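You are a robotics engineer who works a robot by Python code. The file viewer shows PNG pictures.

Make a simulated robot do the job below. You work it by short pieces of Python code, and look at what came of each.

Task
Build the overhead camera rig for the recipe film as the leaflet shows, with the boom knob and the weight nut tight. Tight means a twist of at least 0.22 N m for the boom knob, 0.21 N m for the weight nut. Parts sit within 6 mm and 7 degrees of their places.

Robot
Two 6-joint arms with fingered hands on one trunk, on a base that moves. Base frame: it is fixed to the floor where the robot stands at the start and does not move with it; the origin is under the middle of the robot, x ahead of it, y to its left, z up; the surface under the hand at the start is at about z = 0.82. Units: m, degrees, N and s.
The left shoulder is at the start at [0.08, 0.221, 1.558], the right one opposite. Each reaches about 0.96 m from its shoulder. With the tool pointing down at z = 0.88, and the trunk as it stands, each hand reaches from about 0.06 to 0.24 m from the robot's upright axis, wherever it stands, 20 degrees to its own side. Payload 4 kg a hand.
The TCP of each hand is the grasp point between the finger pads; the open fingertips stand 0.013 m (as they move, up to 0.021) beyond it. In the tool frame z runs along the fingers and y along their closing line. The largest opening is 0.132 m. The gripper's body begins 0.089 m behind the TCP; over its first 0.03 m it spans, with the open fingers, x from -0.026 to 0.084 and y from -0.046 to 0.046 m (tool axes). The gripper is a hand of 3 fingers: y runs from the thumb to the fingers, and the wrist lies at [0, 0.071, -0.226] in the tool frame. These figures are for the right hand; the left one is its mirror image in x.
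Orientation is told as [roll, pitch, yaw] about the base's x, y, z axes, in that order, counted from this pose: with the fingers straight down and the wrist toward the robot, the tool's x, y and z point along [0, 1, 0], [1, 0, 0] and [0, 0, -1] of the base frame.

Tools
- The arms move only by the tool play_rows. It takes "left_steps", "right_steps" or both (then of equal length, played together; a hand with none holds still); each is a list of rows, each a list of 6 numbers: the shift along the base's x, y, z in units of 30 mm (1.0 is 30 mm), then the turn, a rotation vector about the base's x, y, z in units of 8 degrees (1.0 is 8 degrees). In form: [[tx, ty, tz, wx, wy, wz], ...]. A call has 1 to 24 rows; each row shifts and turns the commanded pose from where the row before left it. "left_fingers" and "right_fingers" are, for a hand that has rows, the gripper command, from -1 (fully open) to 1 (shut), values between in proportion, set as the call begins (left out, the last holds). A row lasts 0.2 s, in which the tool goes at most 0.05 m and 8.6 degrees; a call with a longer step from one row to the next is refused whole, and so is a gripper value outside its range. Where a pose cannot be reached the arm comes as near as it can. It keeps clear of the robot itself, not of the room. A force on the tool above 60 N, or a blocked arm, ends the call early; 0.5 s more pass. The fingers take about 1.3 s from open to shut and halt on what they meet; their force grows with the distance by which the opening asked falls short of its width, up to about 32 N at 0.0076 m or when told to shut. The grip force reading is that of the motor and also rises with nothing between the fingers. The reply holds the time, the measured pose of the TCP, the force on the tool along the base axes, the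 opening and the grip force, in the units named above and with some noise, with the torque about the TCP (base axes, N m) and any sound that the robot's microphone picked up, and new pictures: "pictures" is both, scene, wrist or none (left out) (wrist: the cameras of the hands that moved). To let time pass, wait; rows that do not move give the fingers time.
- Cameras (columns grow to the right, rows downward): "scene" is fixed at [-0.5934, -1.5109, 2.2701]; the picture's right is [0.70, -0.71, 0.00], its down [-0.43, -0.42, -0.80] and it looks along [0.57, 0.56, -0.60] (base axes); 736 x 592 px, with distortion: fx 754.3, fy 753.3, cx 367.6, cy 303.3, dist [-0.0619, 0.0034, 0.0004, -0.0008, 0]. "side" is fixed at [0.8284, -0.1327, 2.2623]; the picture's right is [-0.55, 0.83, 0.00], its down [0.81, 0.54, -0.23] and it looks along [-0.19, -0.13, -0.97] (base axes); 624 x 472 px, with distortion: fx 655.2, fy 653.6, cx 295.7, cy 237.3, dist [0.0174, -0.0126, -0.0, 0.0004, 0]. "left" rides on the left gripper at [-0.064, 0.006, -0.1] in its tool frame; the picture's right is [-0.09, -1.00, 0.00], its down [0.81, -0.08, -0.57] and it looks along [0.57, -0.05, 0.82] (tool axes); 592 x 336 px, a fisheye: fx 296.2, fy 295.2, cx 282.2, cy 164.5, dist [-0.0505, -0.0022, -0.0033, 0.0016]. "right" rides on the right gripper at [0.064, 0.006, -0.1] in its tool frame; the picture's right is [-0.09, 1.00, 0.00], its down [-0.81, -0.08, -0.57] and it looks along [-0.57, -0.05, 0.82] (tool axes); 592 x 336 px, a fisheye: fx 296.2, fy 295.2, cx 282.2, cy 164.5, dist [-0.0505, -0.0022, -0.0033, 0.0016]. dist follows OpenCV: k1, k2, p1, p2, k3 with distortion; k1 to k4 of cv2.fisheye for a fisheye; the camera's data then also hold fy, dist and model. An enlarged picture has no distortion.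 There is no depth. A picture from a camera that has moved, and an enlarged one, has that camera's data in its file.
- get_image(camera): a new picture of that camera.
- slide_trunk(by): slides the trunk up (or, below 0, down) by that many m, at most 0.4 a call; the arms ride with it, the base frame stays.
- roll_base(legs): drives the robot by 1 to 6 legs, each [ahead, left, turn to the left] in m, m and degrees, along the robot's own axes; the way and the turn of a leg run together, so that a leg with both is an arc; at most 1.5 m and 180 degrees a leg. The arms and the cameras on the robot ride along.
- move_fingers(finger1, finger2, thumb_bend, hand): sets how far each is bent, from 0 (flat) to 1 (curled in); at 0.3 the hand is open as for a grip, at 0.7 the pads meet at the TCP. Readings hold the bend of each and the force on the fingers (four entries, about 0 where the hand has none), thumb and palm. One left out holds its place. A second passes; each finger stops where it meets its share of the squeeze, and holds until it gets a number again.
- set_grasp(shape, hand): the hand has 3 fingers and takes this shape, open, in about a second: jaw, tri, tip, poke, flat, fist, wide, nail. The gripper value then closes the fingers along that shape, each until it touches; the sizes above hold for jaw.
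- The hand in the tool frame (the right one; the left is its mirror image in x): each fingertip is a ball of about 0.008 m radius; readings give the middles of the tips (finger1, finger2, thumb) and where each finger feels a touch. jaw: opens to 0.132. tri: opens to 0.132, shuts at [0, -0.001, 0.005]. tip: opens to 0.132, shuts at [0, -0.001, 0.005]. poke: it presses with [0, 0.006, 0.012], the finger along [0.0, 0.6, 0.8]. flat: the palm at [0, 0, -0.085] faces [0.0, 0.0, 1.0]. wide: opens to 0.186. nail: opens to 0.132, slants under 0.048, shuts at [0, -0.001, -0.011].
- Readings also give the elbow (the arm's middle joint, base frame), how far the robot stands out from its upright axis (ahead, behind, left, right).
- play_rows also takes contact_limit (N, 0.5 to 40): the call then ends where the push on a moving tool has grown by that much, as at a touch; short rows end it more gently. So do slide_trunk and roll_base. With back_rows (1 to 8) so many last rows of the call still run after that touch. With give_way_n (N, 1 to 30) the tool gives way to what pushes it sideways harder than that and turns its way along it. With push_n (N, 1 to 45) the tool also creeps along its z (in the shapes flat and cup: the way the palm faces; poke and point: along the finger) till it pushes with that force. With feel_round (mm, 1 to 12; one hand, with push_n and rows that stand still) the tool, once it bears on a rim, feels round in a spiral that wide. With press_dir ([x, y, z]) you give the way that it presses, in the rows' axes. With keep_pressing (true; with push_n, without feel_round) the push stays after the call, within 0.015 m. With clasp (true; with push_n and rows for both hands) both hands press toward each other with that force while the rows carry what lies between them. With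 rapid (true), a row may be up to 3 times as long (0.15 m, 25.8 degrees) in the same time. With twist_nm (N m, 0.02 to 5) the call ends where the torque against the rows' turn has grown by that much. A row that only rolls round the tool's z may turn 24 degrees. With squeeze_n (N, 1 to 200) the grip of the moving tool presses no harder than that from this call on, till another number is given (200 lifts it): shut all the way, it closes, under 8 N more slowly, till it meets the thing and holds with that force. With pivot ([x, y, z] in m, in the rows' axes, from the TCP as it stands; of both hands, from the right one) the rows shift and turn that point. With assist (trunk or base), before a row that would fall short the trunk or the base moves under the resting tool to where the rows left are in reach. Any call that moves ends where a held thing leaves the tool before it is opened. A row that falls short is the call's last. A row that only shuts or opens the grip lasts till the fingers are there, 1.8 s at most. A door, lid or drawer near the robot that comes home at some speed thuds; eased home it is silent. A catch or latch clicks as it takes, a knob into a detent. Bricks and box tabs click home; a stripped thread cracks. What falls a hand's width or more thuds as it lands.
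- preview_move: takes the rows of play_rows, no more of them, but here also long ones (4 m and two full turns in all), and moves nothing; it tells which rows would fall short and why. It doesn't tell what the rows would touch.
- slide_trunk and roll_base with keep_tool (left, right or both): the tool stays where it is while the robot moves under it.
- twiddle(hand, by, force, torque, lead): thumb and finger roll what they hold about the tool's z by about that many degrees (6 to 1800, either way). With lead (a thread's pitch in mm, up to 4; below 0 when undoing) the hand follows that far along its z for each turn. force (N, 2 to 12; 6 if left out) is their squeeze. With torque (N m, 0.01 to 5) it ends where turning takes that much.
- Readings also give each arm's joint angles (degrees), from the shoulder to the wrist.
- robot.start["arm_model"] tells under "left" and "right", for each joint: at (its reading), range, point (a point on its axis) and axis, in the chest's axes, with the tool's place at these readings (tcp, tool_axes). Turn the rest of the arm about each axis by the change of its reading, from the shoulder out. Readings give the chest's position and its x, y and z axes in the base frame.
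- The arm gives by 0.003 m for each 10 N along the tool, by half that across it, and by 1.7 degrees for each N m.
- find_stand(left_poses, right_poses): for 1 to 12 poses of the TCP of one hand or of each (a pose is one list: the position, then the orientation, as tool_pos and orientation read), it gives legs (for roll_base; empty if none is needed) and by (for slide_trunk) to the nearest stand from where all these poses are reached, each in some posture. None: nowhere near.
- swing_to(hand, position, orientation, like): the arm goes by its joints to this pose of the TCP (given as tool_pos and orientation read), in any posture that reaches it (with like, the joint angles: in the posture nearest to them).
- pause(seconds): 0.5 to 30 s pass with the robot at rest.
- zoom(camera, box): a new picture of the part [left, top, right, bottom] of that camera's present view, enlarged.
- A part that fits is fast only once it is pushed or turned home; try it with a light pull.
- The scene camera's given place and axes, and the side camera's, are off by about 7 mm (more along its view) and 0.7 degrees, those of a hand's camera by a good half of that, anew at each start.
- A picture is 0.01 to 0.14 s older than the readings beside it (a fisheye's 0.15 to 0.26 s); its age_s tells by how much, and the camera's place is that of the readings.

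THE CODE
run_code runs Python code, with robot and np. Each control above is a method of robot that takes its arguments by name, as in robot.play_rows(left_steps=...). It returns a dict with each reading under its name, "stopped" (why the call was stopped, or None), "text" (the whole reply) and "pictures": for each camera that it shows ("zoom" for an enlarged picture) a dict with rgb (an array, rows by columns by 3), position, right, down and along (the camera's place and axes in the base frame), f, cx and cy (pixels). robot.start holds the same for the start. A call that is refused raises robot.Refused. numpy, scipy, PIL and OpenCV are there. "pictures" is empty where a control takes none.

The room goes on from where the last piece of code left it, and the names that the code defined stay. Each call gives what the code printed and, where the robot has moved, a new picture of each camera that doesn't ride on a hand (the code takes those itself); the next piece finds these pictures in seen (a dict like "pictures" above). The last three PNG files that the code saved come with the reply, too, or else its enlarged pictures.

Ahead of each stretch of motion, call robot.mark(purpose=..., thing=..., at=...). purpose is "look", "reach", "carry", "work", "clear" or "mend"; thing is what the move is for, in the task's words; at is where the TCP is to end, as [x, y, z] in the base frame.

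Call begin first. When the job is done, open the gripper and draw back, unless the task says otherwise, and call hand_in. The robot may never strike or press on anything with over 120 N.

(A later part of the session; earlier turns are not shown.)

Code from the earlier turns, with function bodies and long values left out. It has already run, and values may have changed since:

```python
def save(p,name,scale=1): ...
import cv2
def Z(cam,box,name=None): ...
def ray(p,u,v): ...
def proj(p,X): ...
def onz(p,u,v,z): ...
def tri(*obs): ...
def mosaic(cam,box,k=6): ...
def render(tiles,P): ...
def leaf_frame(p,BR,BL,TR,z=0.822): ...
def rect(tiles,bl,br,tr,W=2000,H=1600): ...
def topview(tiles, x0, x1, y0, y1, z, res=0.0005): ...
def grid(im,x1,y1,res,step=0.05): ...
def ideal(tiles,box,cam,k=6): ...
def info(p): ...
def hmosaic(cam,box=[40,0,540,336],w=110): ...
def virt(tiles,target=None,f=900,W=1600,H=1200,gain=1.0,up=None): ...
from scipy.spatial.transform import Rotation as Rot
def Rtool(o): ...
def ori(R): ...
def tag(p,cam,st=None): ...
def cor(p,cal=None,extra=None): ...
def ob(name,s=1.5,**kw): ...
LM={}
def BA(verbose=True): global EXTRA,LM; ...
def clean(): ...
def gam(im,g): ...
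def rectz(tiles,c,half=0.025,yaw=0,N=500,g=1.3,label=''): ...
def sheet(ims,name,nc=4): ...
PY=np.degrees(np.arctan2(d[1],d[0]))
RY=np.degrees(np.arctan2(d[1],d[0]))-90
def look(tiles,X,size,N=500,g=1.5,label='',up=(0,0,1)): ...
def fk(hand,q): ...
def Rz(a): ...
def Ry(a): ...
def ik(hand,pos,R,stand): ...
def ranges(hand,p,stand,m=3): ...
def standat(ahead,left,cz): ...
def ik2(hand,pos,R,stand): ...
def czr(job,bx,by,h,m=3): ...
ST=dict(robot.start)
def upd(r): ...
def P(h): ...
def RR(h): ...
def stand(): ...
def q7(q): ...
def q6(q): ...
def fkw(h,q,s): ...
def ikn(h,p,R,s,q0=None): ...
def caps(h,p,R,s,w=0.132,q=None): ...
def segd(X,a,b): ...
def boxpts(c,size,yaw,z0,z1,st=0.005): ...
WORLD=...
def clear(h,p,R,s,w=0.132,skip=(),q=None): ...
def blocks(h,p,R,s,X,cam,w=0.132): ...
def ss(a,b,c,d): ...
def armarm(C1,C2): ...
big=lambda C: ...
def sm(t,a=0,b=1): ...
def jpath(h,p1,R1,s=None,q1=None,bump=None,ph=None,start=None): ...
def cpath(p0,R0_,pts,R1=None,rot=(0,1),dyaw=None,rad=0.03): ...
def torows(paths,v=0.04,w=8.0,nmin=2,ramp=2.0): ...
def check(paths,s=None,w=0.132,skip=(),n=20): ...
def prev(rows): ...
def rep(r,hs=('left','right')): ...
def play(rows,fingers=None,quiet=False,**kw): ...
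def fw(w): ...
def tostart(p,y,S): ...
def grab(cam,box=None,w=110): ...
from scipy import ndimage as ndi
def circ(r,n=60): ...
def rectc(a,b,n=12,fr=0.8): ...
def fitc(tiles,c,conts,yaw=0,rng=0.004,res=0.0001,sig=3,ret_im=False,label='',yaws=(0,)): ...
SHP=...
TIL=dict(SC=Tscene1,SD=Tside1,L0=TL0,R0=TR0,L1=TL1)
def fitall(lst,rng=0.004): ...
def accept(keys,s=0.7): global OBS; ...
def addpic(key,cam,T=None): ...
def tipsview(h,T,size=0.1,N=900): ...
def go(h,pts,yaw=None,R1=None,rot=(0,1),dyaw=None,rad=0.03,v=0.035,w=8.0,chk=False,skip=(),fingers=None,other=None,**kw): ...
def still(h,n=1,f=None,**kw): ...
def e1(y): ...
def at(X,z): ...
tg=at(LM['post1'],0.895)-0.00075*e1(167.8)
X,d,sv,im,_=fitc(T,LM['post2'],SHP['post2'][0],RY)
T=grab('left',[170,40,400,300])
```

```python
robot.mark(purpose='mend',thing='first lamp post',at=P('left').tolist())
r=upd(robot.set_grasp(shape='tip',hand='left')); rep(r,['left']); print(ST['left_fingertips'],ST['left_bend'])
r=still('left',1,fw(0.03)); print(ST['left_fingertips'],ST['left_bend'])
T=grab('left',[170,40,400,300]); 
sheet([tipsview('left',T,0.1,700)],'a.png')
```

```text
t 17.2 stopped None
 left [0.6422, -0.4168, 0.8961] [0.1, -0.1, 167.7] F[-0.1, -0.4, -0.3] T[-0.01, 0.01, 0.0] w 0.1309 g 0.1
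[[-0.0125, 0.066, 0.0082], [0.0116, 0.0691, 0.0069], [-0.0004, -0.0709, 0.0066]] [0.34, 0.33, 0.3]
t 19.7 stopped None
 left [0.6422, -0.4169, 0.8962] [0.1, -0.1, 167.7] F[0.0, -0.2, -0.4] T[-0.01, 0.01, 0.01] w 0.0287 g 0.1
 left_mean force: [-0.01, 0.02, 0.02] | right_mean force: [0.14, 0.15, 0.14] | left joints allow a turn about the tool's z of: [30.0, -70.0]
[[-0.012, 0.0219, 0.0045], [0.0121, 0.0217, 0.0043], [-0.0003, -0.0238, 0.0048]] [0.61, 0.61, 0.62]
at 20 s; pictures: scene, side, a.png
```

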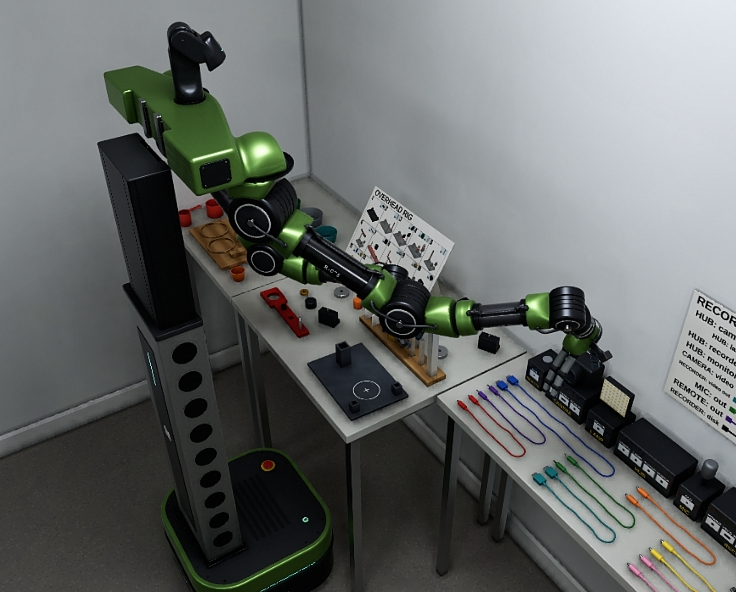

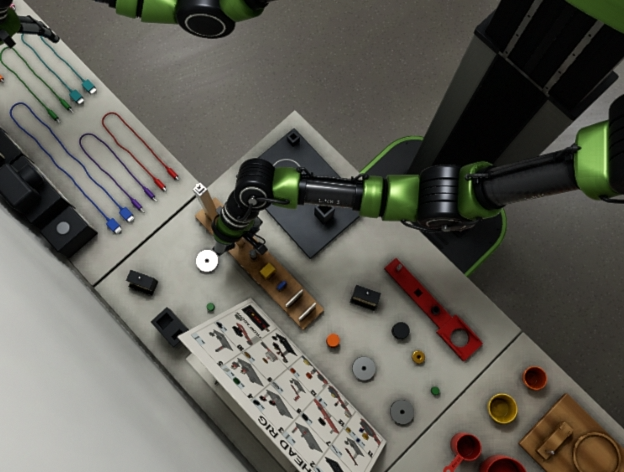

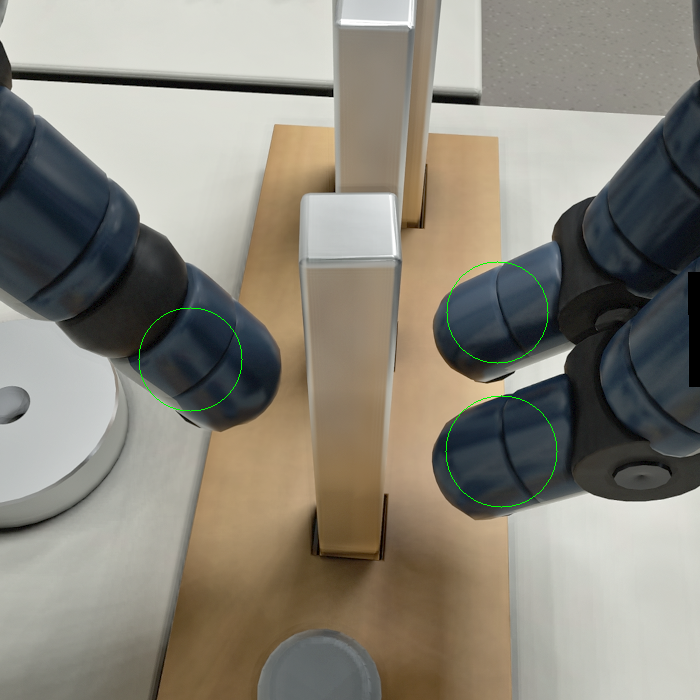

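```python
T=grab('left',[170,40,400,300])
def intool(h,X): return np.round(RR(h).T@(np.asarray(X)-P(h))*1000,2)
X,d,sv,im,yw=fitc(T,LM['post1'],[(rectc(.0115,.0115),0)],RY,yaws=(-6,-4,-2,0,2,4,6)); print(X,yw,intool('left',X))
X2,d2,sv,im2,_=fitc(T,LM['post2'],[(rectc(.0115,.0115),0)],RY); print(d2)
sheet([tipsview('left',T,0.1,500),rectz(T,LM['post1'],0.0125,RY),rectz(T,at(LM['post1'],0.832),0.0125,RY)],'a.png')
print({k:np.round(LM[k],4) for k in('rk1','rk2','yel','mic','bsq')})
```

```text
[ 0.6424454  -0.41743192  0.92093179] -6.201379344236415 [  0.51  -0.31 -24.73]
[ 0.001  -0.0008]
{'rk1': array([ 0.5852, -0.5278,  0.8318]), 'rk2': array([ 0.6598, -0.1809,  0.8317]), 'yel': array([ 0.6602, -0.3293,  0.859 ]), 'mic': array([ 0.6509, -0.3732,  0.8888]), 'bsq': array([ 0.5123, -0.0303,  0.8292])}
at 20 s; pictures: a.png
```

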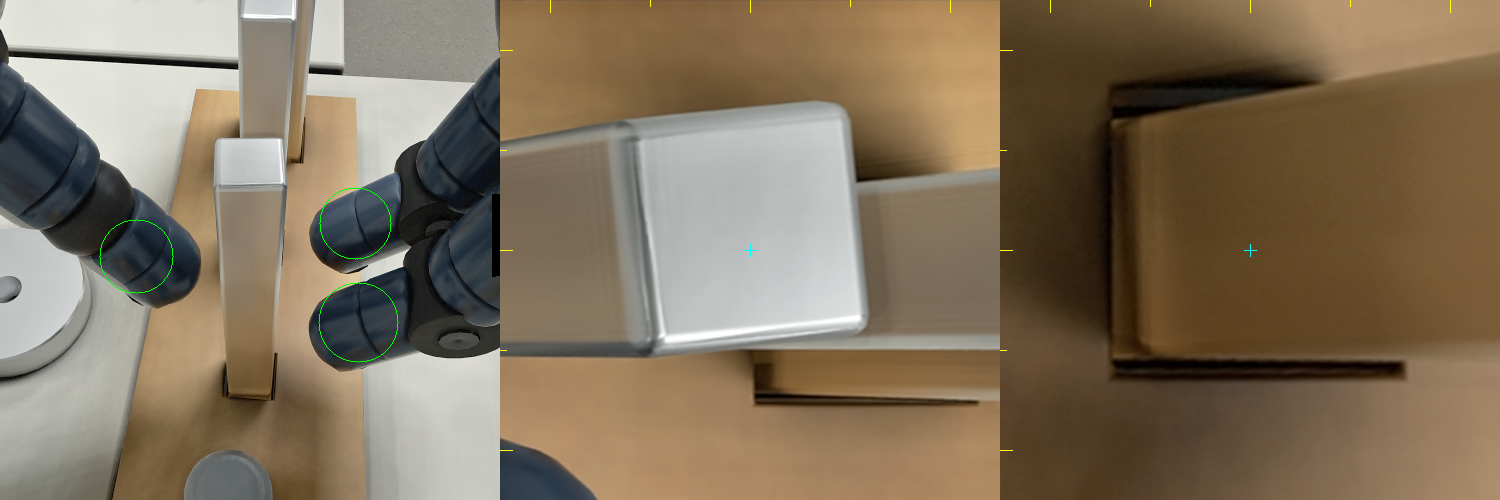

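```python
robot.mark(purpose='mend',thing='first lamp post',at=P('left').tolist())
tg=P('left')+RR('left')@np.array([0.0005,-0.0005,0])
r=go('left',tg,172.7)
r=still('left',1,fw(0.0075),squeeze_n=200); print(ST['left_fingertips'],ST['left_finger forces'],ST['left_bend'])
T=grab('left',[170,40,400,300])
X,d,sv,im,yw=fitc(T,LM['post1'],[(rectc(.0115,.0115),0)],-7.3,yaws=(-6,-4,-2,0,2,4,6)); print(X,yw,intool('left',X))
sheet([tipsview('left',T,0.1,500),rectz(T,LM['post1'],0.0125,-7.3),rectz(T,at(LM['post1'],0.832),0.0125,RY)],'a.png')
```

```text
t 20.6 stopped None
 left [0.6427, -0.4174, 0.8954] [0.1, -0.1, 172.7] F[-1.0, -0.9, -0.1] T[0.01, 0.0, 0.01] w 0.0289 g 0.1
 left joints allow a turn about the tool's z of: [40.0, -60.0]
t 22.3 stopped None
 left [0.6428, -0.4175, 0.8956] [0.0, -0.1, 172.8] F[0.2, -0.3, 0.6] T[0.0, -0.01, 0.01] w 0.0063 g 6.2
 left_mean force: [0.07, -0.04, 0.32] | left_touch: [[-0.0062, 0.0106, -0.0007], [0.006, 0.0111, -0.0006], [-0.0002, 0.0032, 0.0004]] | right_mean force: [0.02, 0.1, -0.1] | left joints allow a turn about the tool's z of: [40.0, -60.0]
[[-0.012, 0.0065, 0.0022], [0.0116, 0.0051, 0.0028], [0.0, -0.0026, 0.0]] [9.4, 9.6, 0.0, 0.0, 2.8, 0.0] [0.72, 0.71, 0.78]
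[ 0.64042273 -0.41403448  0.92093179] -13.3 [ -3.14   2.84 -25.33]
at 22 s; pictures: scene, side, a.png
```

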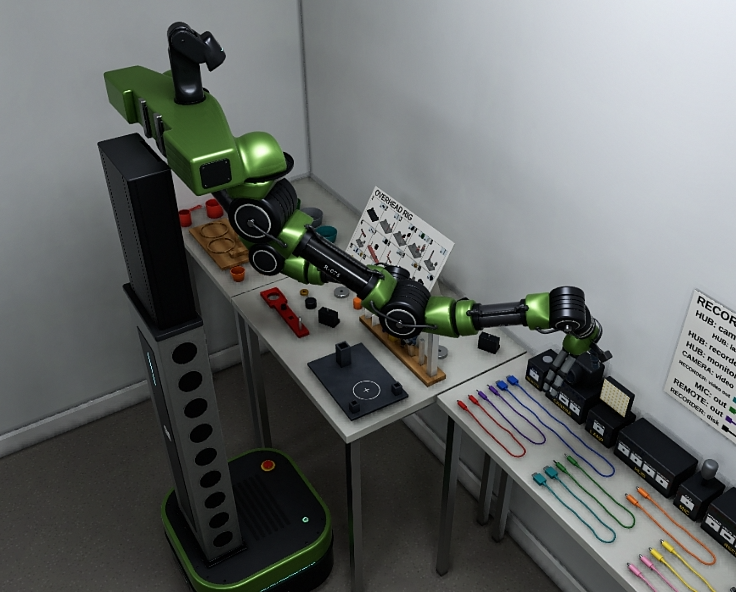

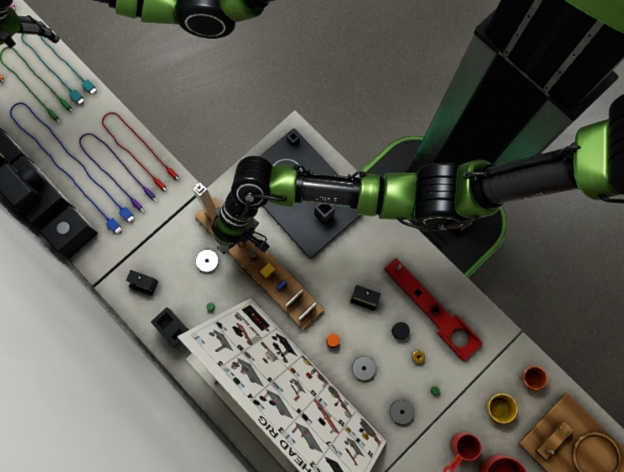

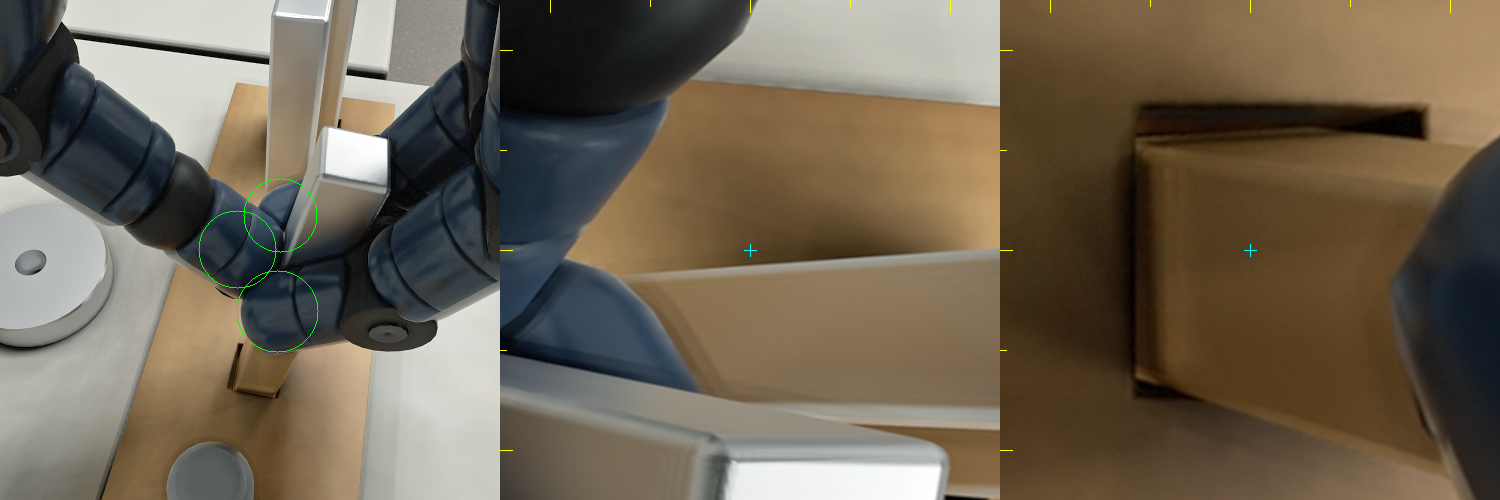

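```python
from scipy.optimize import minimize
def BOX(a,b,z0,z1,cx=0,cy=0): return ('box',cx,cy,z0,z1,a,b)
def CYL(r,z0,z1,cx=0,cy=0): return ('cyl',cx,cy,z0,z1,r,r)
def HOLE(a,b,z,cx=0,cy=0): return ('rect',cx,cy,z,z,a,b)
def RING(r,z,cx=0,cy=0): return ('ring',cx,cy,z,z,r,r)
def inside(model,X,eps=0.0004):
    m=np.zeros(X.shape[:-1],bool)
    for k,cx,cy,z0,z1,a,b in model:
        zz=(X[...,2]>z0+eps)&(X[...,2]<z1-eps)
        if k=='box': m|=zz&(abs(X[...,0]-cx)<a/2-eps)&(abs(X[...,1]-cy)<b/2-eps)
        elif k=='cyl': m|=zz&(np.hypot(X[...,0]-cx,X[...,1]-cy)<a-eps)
    return m
def edges(model,o,st=0.001):
    """o: camera centre in the part's frame -> points, tangents"""
    Pn=[];Tn=[]
    def line(a,b):
        a=np.array(a,float);b=np.array(b,float);L=np.linalg.norm(b-a); n=max(3,int(L/st)); t=np.linspace(min(0.3,0.001/L),1-min(0.3,0.001/L),n)
        Pn.append(a+t[:,None]*(b-a)); Tn.append(np.tile((b-a)/L,(n,1)))
    for k,cx,cy,z0,z1,a,b in model:
        if k in('box','rect'):
            C=[(cx+sx*a/2,cy+sy*b/2) for sx,sy in((1,1),(-1,1),(-1,-1),(1,-1))]
            for i in range(4):
                line((*C[i],z1),(*C[(i+1)%4],z1))
                if k=='box': line((*C[i],z0),(*C[(i+1)%4],z0)); line((*C[i],z0),(*C[i],z1))
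        else:
            an=np.linspace(0,2*np.pi,max(16,int(2*np.pi*a/st)),endpoint=False)
            for z in({z0,z1}): Pn.append(np.c_[cx+a*np.cos(an),cy+a*np.sin(an),np.full_like(an,z)]); Tn.append(np.c_[-np.sin(an),np.cos(an),0*an])
            d=np.hypot(o[0]-cx,o[1]-cy)
            if k=='cyl' and d>a:
                for s_ in(1,-1):
                    t=np.arctan2(o[1]-cy,o[0]-cx)+s_*np.arccos(a/d); line((cx+a*np.cos(t),cy+a*np.sin(t),z0),(cx+a*np.cos(t),cy+a*np.sin(t),z1))
    Pn=np.vstack(Pn);Tn=np.vstack(Tn); D=o-Pn; D/=np.linalg.norm(D,axis=1)[:,None]
    vis=~inside(model,Pn[:,None]+D[:,None]*np.r_[np.arange(0,0.01,0.0005),np.arange(0.01,0.12,0.001)][None,:,None]).any(1)
    return Pn[vis],Tn[vis]
def fingercaps(h):
    C=[];p=P(h);R=RR(h)
    for t in ST[h+'_fingertips']:
        t=np.array(t); sy=1 if abs(t[0])>0.006 else -1; ky=sy*(0.03+0.45*abs(t[1]))
        C+=[(p+R@(t+[0,0,0.002]),p+R@np.array([t[0],ky,-0.04]),0.0105),(p+R@np.array([t[0],ky,-0.04]),p+R@np.array([t[0],sy*0.03,-0.1]),0.013)]
    return C
class View:
    def __init__(s,T,X,size,N=600,g=1.5,up=(0,0,1)):
        s.p=look(T,X,size,N,g,up=up); s.mpp=size/N; s.G={}; s.ok=ndi.binary_erosion(s.p['rgb'].max(2)>0,iterations=4,border_value=0)|(ndi.uniform_filter((s.p['rgb'].max(2)>0).astype(float),15)>0.9)
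    def grad(s,sig):
        if sig not in s.G:
            g=s.p['rgb'].astype(np.float32); q=max(1.0,sig/s.mpp)
            s.G[sig]=np.concatenate([ndi.gaussian_filter(g,(q,q,0),order=(0,1,0)),ndi.gaussian_filter(g,(q,q,0),order=(1,0,0))],2)*q
        return s.G[sig]
def samples(v,model,pos,R,occ=(),others=(),zr=None):
    o=v.p['position']; Pn,Tn=edges(model,R.T@(o-pos)); W=Pn@R.T+pos; k=np.ones(len(W),bool)
    if zr: k&=(W[:,2]>zr[0])&(W[:,2]<zr[1])
    D=o-W; D/=np.linalg.norm(D,axis=1)[:,None]; Ls=W[:,None]+D[:,None]*np.arange(0.001,0.13,0.002)[None,:,None]
    for a,b,r in occ: k&=segd(Ls.reshape(-1,3),a,b).reshape(len(W),-1).min(1)>r
    for m2,p2,R2 in others: k&=~inside(m2,(Ls-p2)@R2,-0.0005).any(1)
    uv=proj(v.p,W); N=v.p['rgb'].shape[0]; k&=(uv>8).all(1)&(uv<N-8).all(1)
    k[k]&=v.ok[uv[k,1].astype(int),uv[k,0].astype(int)]
    return Pn[k],Tn[k]
def fitpose(views,model,pos,R,free='xy',occ=(),others=(),zr=None,sigs=(0.0008,0.0004,0.0002),grid=0.0,pivot=None):
    """free: letters of x y z (shift) and a b c (turn about base x y z)"""
    ix=['xyzabc'.index(c) for c in free]; pos=np.array(pos,float); R=np.array(R)
    for it,sig in enumerate(sigs):
        S=[samples(v,model,pos,R,occ,others,zr) for v in views]; pv=pos if pivot is None else pos+R@np.asarray(pivot)
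        def pose(x):
            d=np.zeros(6); d[ix]=x; Q=Rot.from_rotvec(np.radians(d[3:])).as_matrix(); return pv+Q@(pos-pv)+d[:3]/1000,Q@R
        def f(x):
            p_,R_=pose(x); tot=0
            for v,(Pn,Tn) in zip(views,S):
                if len(Pn)<3: continue
                W=Pn@R_.T+p_; uv=proj(v.p,W); t=proj(v.p,W+1e-4*Tn@R_.T)-uv; t/=np.linalg.norm(t,axis=1)[:,None]+1e-12
                G=v.grad(sig); g=np.stack([ndi.map_coordinates(G[...,c],[uv[:,1],uv[:,0]],order=1) for c in range(6)],1)
                dn=np.linalg.norm(-g[:,:3]*t[:,1:]+g[:,3:]*t[:,:1],axis=1); tot+=np.sqrt(dn+0.5).sum()/np.sqrt(len(Pn))
            return -tot
        x0=np.zeros(len(ix))
        if it==0 and grid:
            gs=np.arange(-grid*1000,grid*1000+0.01,0.7); x0=min((np.r_[a,b,np.zeros(len(ix)-2)] for a in gs for b in gs),key=f)
        r=minimize(f,x0,method='Nelder-Mead',options=dict(initial_simplex=np.vstack([x0,x0+np.eye(len(ix))*sig*1200]),xatol=0.02,fatol=1e-3,maxfev=400))
        pos,R=pose(r.x)
    return pos,R
def overlay(v,items,occ=(),label=''):
    im=v.p['rgb'].copy(); cols=[(0,255,0),(255,0,255),(255,255,0)]
    for i,(model,pos,R) in enumerate(items):
        Pn,_=samples(v,model,np.asarray(pos),R,occ,[x for j,x in enumerate(items) if j!=i])
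        for u in proj(v.p,Pn@R.T+pos): cv2.circle(im,(int(round(u[0])),int(round(u[1]))),1,cols[i%3],-1)
    cv2.putText(im,label,(8,im.shape[0]-8),0,0.55,(255,255,0),1); return im
def near(cam,X,half=0.05):
    """sharp tiles of a fixed camera round the point X"""
    b=cor(tag(dict(robot.start['pictures'][cam]),cam)); uv=proj(b,X); r_=half*b['f']/np.linalg.norm(X-b['position'])+4
    W,H={'scene':(736,592),'side':(624,472)}[cam]; w,h=W/6,H/6
    if 2*r_<h: box=[uv[0]-w/2,uv[1]-h/2,uv[0]-w/2+1,uv[1]-h/2+1]
    else: box=[uv[0]-r_,uv[1]-r_,uv[0]+r_-w*0.15,uv[1]+r_-h*0.15]
    T=mosaic(cam,[max(0,b_) for b_ in box]); [tag(t,cam) for t in T]; clean(); return T
def eul(R): return np.round(Rot.from_matrix(R).as_euler('xyz',degrees=True),1)
POST=[BOX(.0116,.0116,0,.0998)]
ctr=at(LM['post1'],0.875); Ts=near('side',ctr); Tc=near('scene',ctr); T=grab('left',[170,20,400,300])
V=[View(T,ctr+[0,0,0.02],0.1),View(Ts,ctr,0.11),View(Tc,ctr,0.12)]
R_=Rz(-7.3)@Ry(-8.5); p_=at(LM['post1'],0.821)+[0.001,0,0]
p_,R_=fitpose(V[:2],POST,p_,R_,'xyabc',fingercaps('left'),zr=(0.834,1),sigs=(0.0015,0.0008,0.0004,0.0002)); print(p_,eul(R_))
sheet([overlay(v,[(POST,p_,R_)],fingercaps('left')) for v in V],'a.png')
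```

```text
[ 0.6425709  -0.41571944  0.821     ] [  4.6 -10.   -9.9]
at 22 s; pictures: a.png
```

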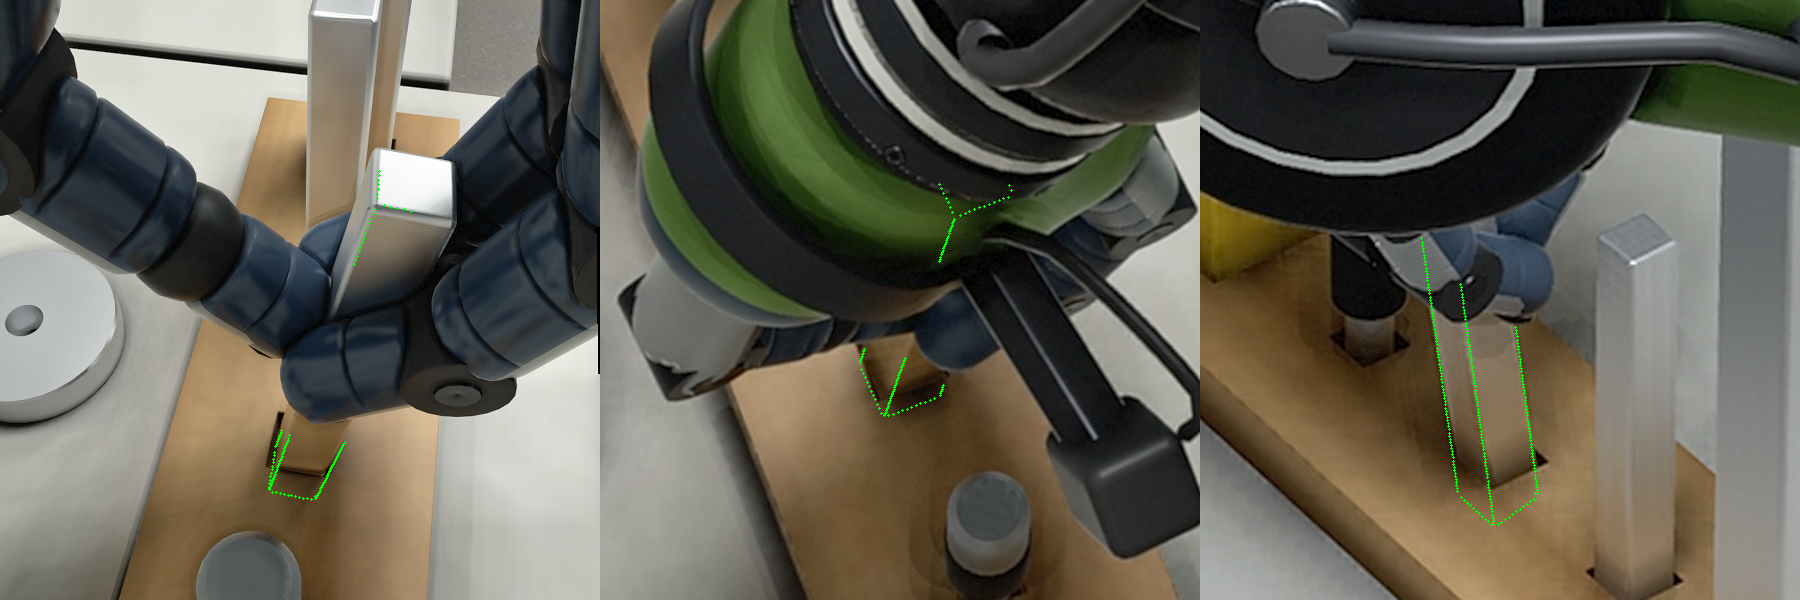

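```python
p_,R_=fitpose([V[0],V[2]],POST,p_,R_,'xyabc',[(a,b,r*0.7) for a,b,r in fingercaps('left')],zr=(0.834,1),sigs=(0.0008,0.0004,0.0002)); print(p_,eul(R_))
HELD={}
def hold(h,pos,R): HELD[h]=(RR(h).T@(np.asarray(pos)-P(h)),RR(h).T@R)
def held(h): return P(h)+RR(h)@HELD[h][0],RR(h)@HELD[h][1]
def toolfor(h,pos,R):
    Rt=R@HELD[h][1].T; return np.asarray(pos)-Rt@HELD[h][0],Rt
hold('left',p_,R_); WORLD.pop('post1')
tp,tR=toolfor('left',at(LM['sockF'],0.875),Rz(PY)); print(tp,ori(tR))
ax=R_[:,2]; p0=P('left')
pts=[p0+ax*0.06,tp+[0,0,0.012],tp]
pa=go('left',pts,R1=tR,rot=(0.25,0.9),chk=True,rad=[0.025,0.01])
```

```text
[ 0.64426887 -0.41437406  0.821     ] [  5.9 -10.8 -12.2]
[ 0.51385232 -0.49016056  0.94839076] [  5.04368805 -11.28054445 169.02011778]
left clear (0.015, 'tip', 'post2', 20) margin 33.0 Dmax 0.653 zmin 0.896 maxjump 2.0 end [ -59.   32.   66.  -23.  -80. -117.]
arm-arm 0.092
at 22 s; pictures: none, as the robot has not moved
```

```python
V=[View(T,at(LM['post1'],0.885)-[0.008,0,0],0.075,N=900),View(Tc,at(LM['post1'],0.85),0.06,N=900)]
best=[]
for tx in(-2,0,2):
    R1=Rz(-9)@Rot.from_euler('xy',[tx,-10],degrees=True).as_matrix(); p1=at(LM['post1'],0.821)+[0.002,0,0]
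    p1,R1=fitpose(V,POST,p1,R1,'xyabc',[(a,b,r*0.6) for a,b,r in fingercaps('left')],zr=(0.834,1),sigs=(0.0005,0.0003,0.0002)); print(p1,eul(R1)); best.append((p1,R1))
sheet([overlay(v,[(POST,*best[1])],[(a,b,r*0.6) for a,b,r in fingercaps('left')]) for v in V],'a.png')
```

```text
[ 0.64233541 -0.41893152  0.821     ] [ -3.7  -8.5 -10.8]
[ 0.64374867 -0.41601047  0.821     ] [  3.1 -10.5 -12.3]
[ 0.64409689 -0.41473345  0.821     ] [  5.8 -10.7 -12.7]
at 22 s; pictures: a.png
```

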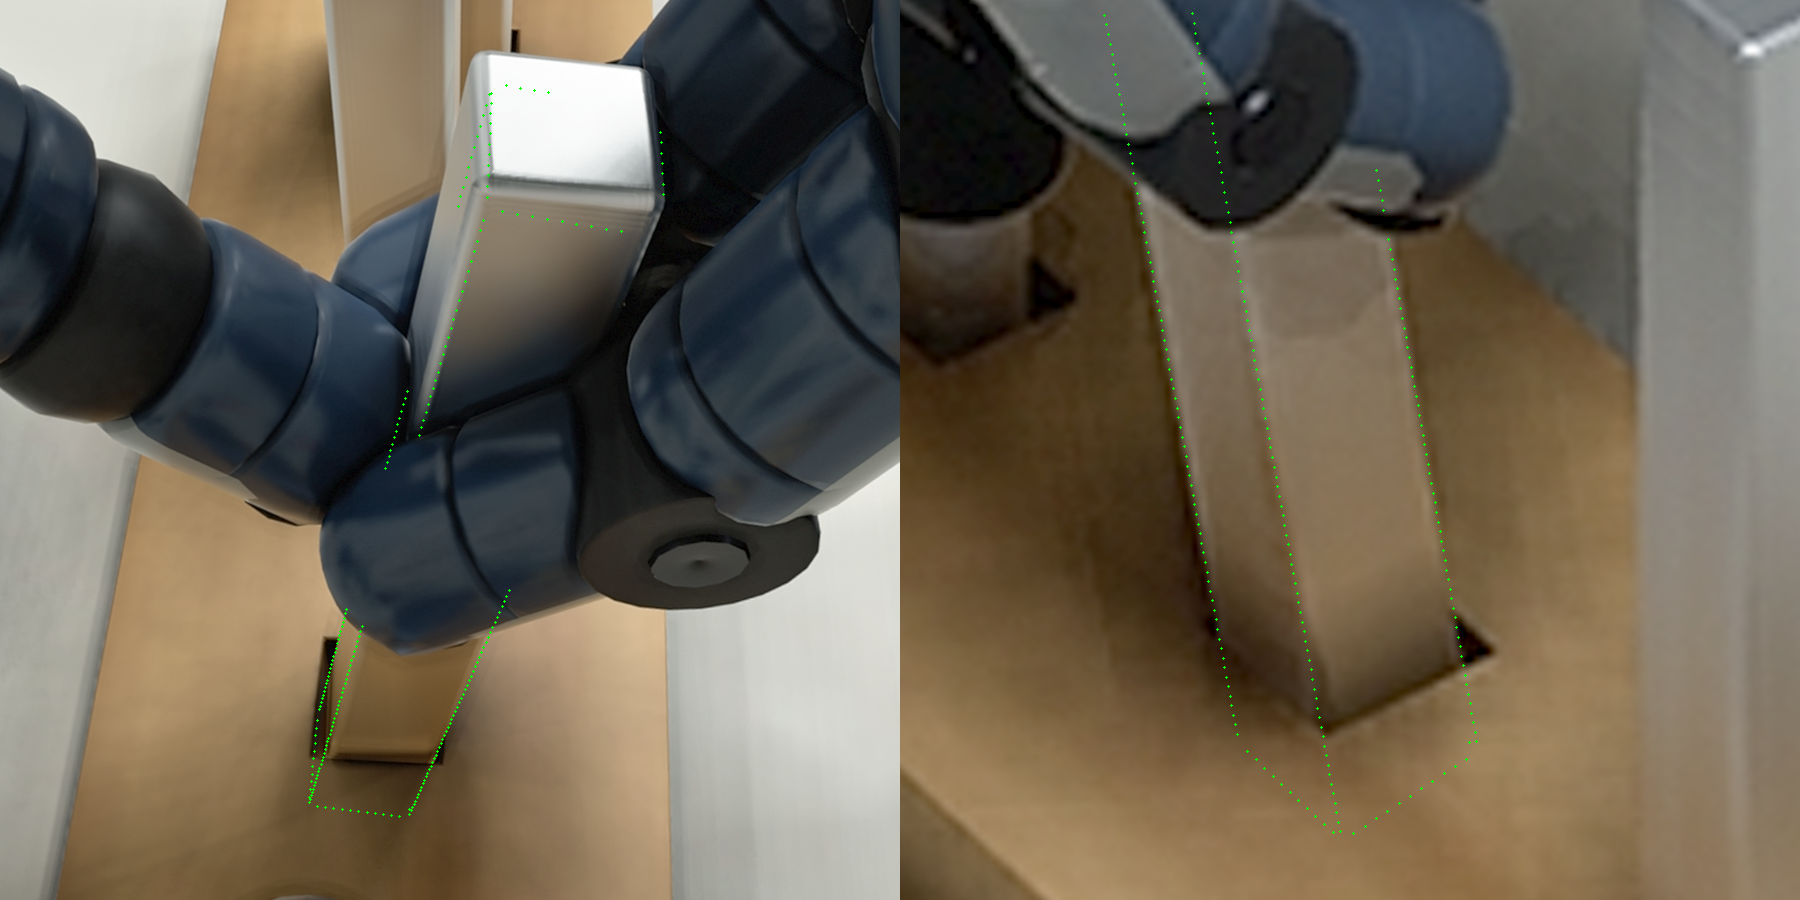

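```python
R_=Rz(-9)@Ry(-10); p_=at(LM['post1'],0.822)+[0.002,0,0]; hold('left',p_,R_)
tp,tR=toolfor('left',at(LM['sockF'],0.870),Rz(PY)); print(tp,ori(tR))
ax=R_[:,2]; p0=P('left'); pts=[p0+ax*0.065,tp+[0,0,0.012],tp]
robot.mark(purpose='carry',thing='first lamp post',at=tp.tolist())
r=go('left',pts,R1=tR,rot=(0.25,0.9),rad=[0.025,0.01],v=0.025); print(ST['left_fingertips'],ST['left_finger forces'])
def views(h,X,size=0.08,cams=('hand','scene','side'),N=600,box=[160,20,410,300],g=1.5):
    out=[]
    for c in cams:
        T=grab(h,box) if c=='hand' else near(c,X,size*0.6); out.append(View(T,X,size,N,g)); out[-1].T=T
    return out
SOCK=[BOX(.0212,.0212,-0.028,0),HOLE(.0132,.0132,0)]
V=views('left',at(LM['sockF'],0.905),0.14,N=650)
sheet([overlay(v,[(POST,*held('left')),(SOCK,LM['sockF'],Rz(PY))]) for v in V],'a.png')
```

```text
[ 0.51215376 -0.49394869  0.94253197] [ -0.31743124 -10.09501339 166.90951885]
t 23.2 stopped stopped in row 3 (left hand): the held thing left the tool; the commanded pose is now the measured one
 left [0.642, -0.4174, 0.9009] [0.1, 0.0, 172.6] F[0.2, -0.5, 2.3] T[0.02, 0.03, 0.0] w 0.0084 g 0.2
 left_touch: [[-0.0064, 0.0185, 0.0017], [0.0065, 0.0169, 0.0014], -] | left joints allow a turn about the tool's z of: [40.0, -70.0] | stopped in row 3 (left hand): the held thing left the tool; the commanded pose is now the measured one
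[[-0.0123, 0.0132, 0.0064], [0.0117, 0.0148, 0.0061], [-0.0004, -0.0115, 0.0043]] [6.7, 7.0, 0.0, 0.1, 0.1, 0.0]
at 24 s; pictures: scene, side, a.png
```

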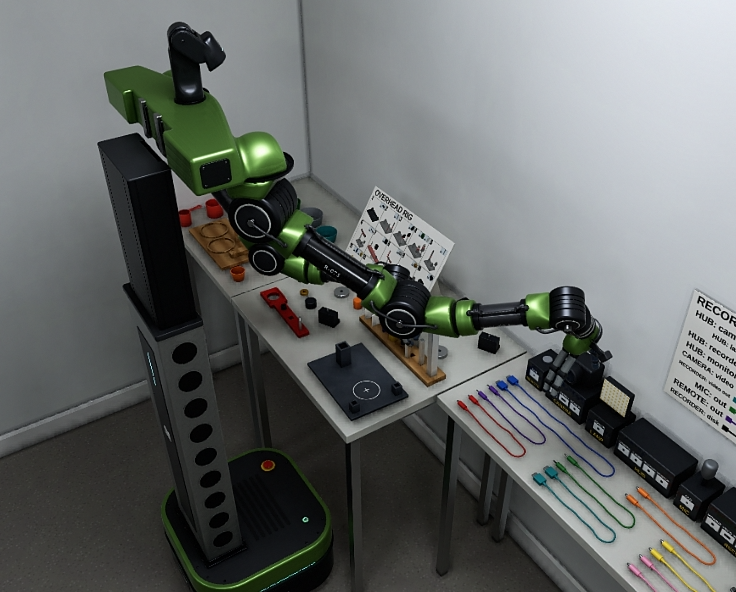

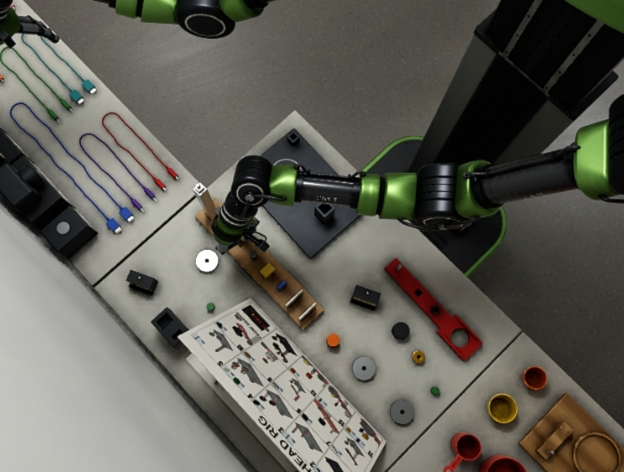

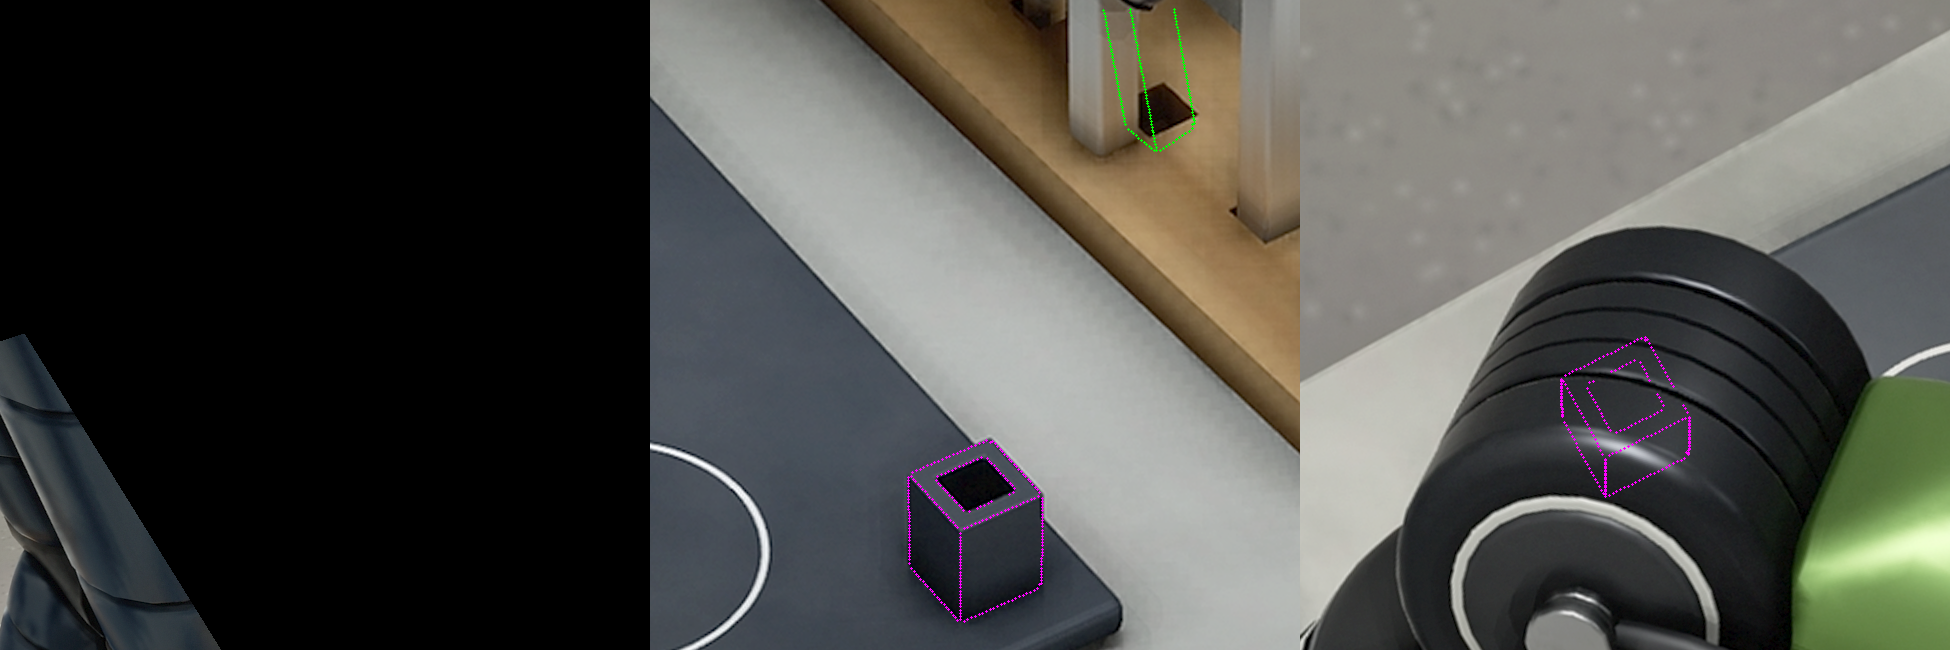

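```python
c=P('left')+RR('left')@np.array([0,0.017,0.015]); V=views('left',c,0.13,N=650,box=[140,10,410,300])
p_=at(c,0.832); R_=Rz(-7.4)
oc=[(a,b,r*0.6) for a,b,r in fingercaps('left')]
sheet([overlay(v,[(POST,p_,R_)],oc) for v in V],'a.png')
```

```text
at 24 s; pictures: a.png
```

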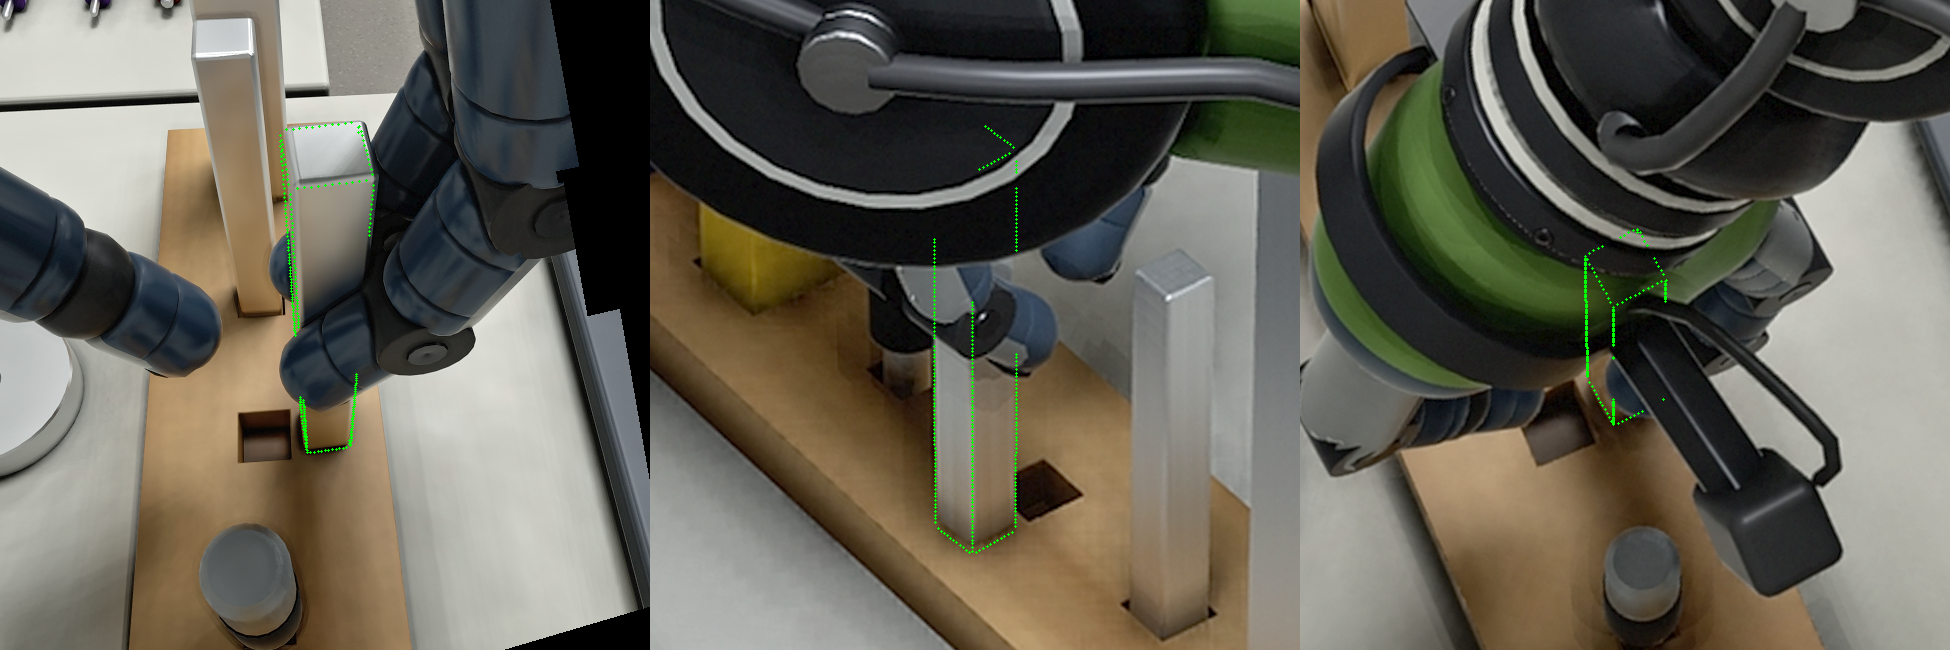

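```python
p_,R_=fitpose(V[:2],POST,p_,R_,'xyabc',oc,sigs=(0.0004,0.0002)); print(p_,eul(R_)); hold('left',p_,Rz(-7.4))
tp,tR=toolfor('left',at(LM['sockF'],0.866),Rz(PY)); print(tp,ori(tR))
p0=P('left'); pts=[p0+[0,0,0.05],tp+[0,0,0.015],tp]
robot.mark(purpose='carry',thing='first lamp post',at=tp.tolist())
r=go('left',pts,R1=tR,rot=(0.25,0.9),rad=[0.025,0.012],v=0.02); print(ST['left_fingertips'],ST['left_finger forces'])
V=views('left',at(LM['sockF'],0.905),0.14,N=650,box=[140,10,410,300])
oc=[(a,b,r*0.6) for a,b,r in fingercaps('left')]
sheet([overlay(v,[(POST,*held('left')),(SOCK,LM['sockF'],Rz(PY))],oc) for v in V],'a.png')
```

```text
[ 0.62614004 -0.41424825  0.832     ] [  1.3  -0.6 -11.8]
[ 0.51536363 -0.49603002  0.9349    ] [1.00000000e-01 0.00000000e+00 1.65081207e+02]
t 26.5 stopped None
 left [0.5161, -0.4945, 0.9328] [0.2, -0.3, 165.1] F[0.2, 0.2, -0.2] T[-0.02, 0.0, -0.03] w 0.0079 g 0.1
 left_touch: [[-0.0059, 0.0155, 0.0027], [0.0055, 0.0157, 0.0023], -] | left joints allow a turn about the tool's z of: [50.0, -60.0]
[[-0.0117, 0.0114, 0.0051], [0.0121, 0.0116, 0.0051], [0.0, -0.0134, 0.0048]] [2.1, 2.2, 0.0, 0.0, 0.1, 0.0]
at 27 s; pictures: scene, side, a.png
```

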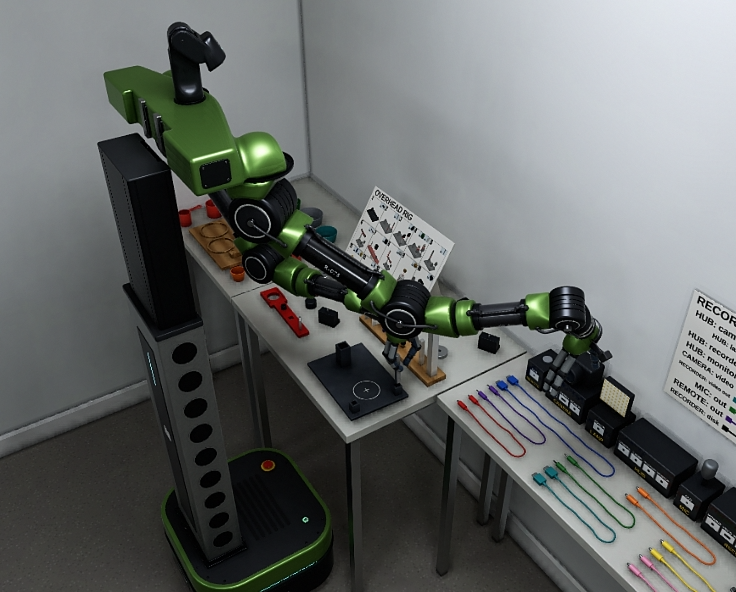

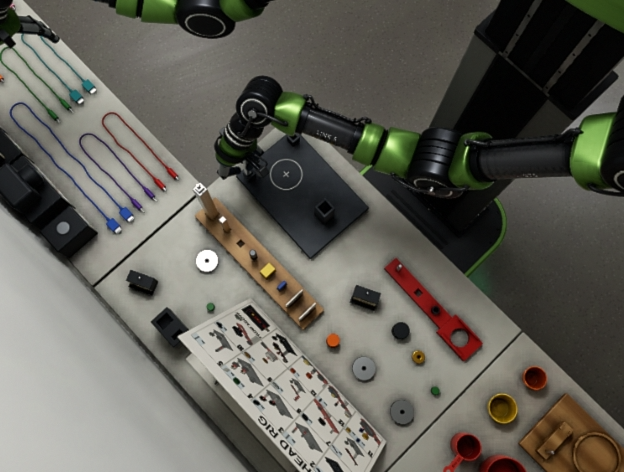

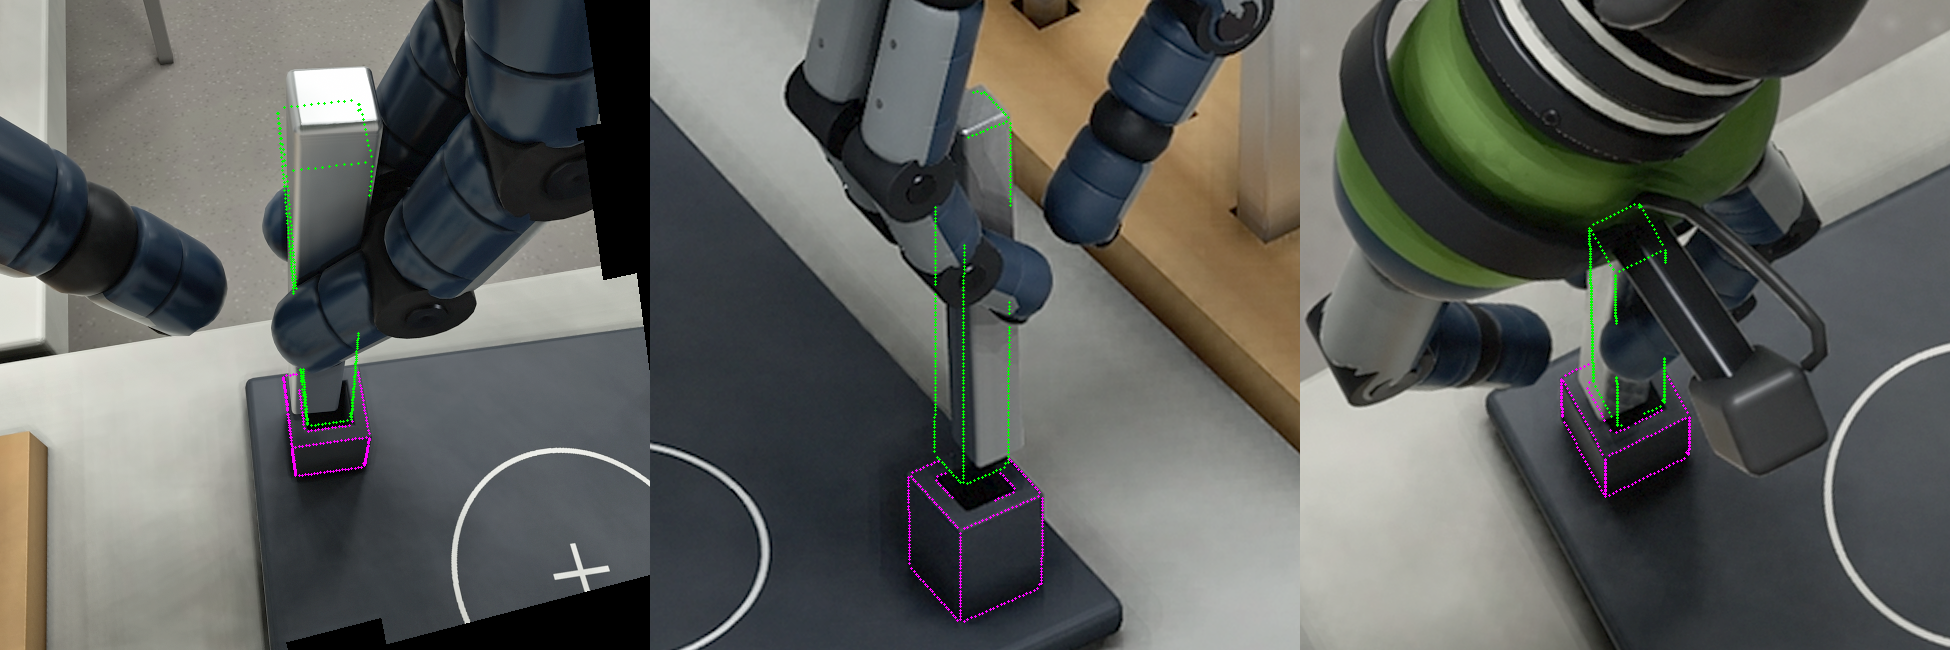

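```python
def anchor(v,model,pos,R,occ=(),others=(),grid=0.0):
    p2,_=fitpose([v],model,pos,R,'xy',occ,others,sigs=(0.0005,0.0002),grid=grid); d=p2-pos; v.p['position']=v.p['position']-d; print('anchor',np.round(d*1000,2)); return d
def review(V,X,size,N=650,g=1.5): return [View(v.T,X,size,N,g) for v in V]
W=review(V,at(LM['sockF'],0.905),0.15,N=1000)
def pick(vs,pts,k=1): return tri(*[(v.p,q[0]*k,q[1]*k) for v,q in zip(vs,pts) if q is not None])
print(pick(V,[(333,95),(981-650,110),None]),pick(V,[(297,415),None,(1604-1300,417)]))
p_=np.array([0.5035,-0.4915,0.868]); R_=Rz(-14.9)@Ry(-2.5)
p_,R_=fitpose(W,POST,p_,R_,'xyzabc',oc,[(SOCK,LM['sockF'],Rz(PY))],sigs=(0.001,0.0005,0.0003,0.0002)); print(p_,eul(R_),p_+R_[:,2]*0.1)
W2=review(V,at(LM['sockF'],0.865),0.05,g=1.8)
sheet([overlay(v,[(POST,p_,R_),(SOCK,LM['sockF'],Rz(PY))],oc) for v in V+W2],'a.png',3)
```

```text
(array([ 0.4990389 , -0.49243778,  0.96762546]), [0.8, 0.8]) (array([ 0.5092077 , -0.48764692,  0.86815383]), [0.2, 0.2])
[ 0.50318344 -0.49166143  0.86816414] [  0.3  -2.5 -16.1] [ 0.49884623 -0.49090478  0.96806717]
at 27 s; pictures: a.png
```

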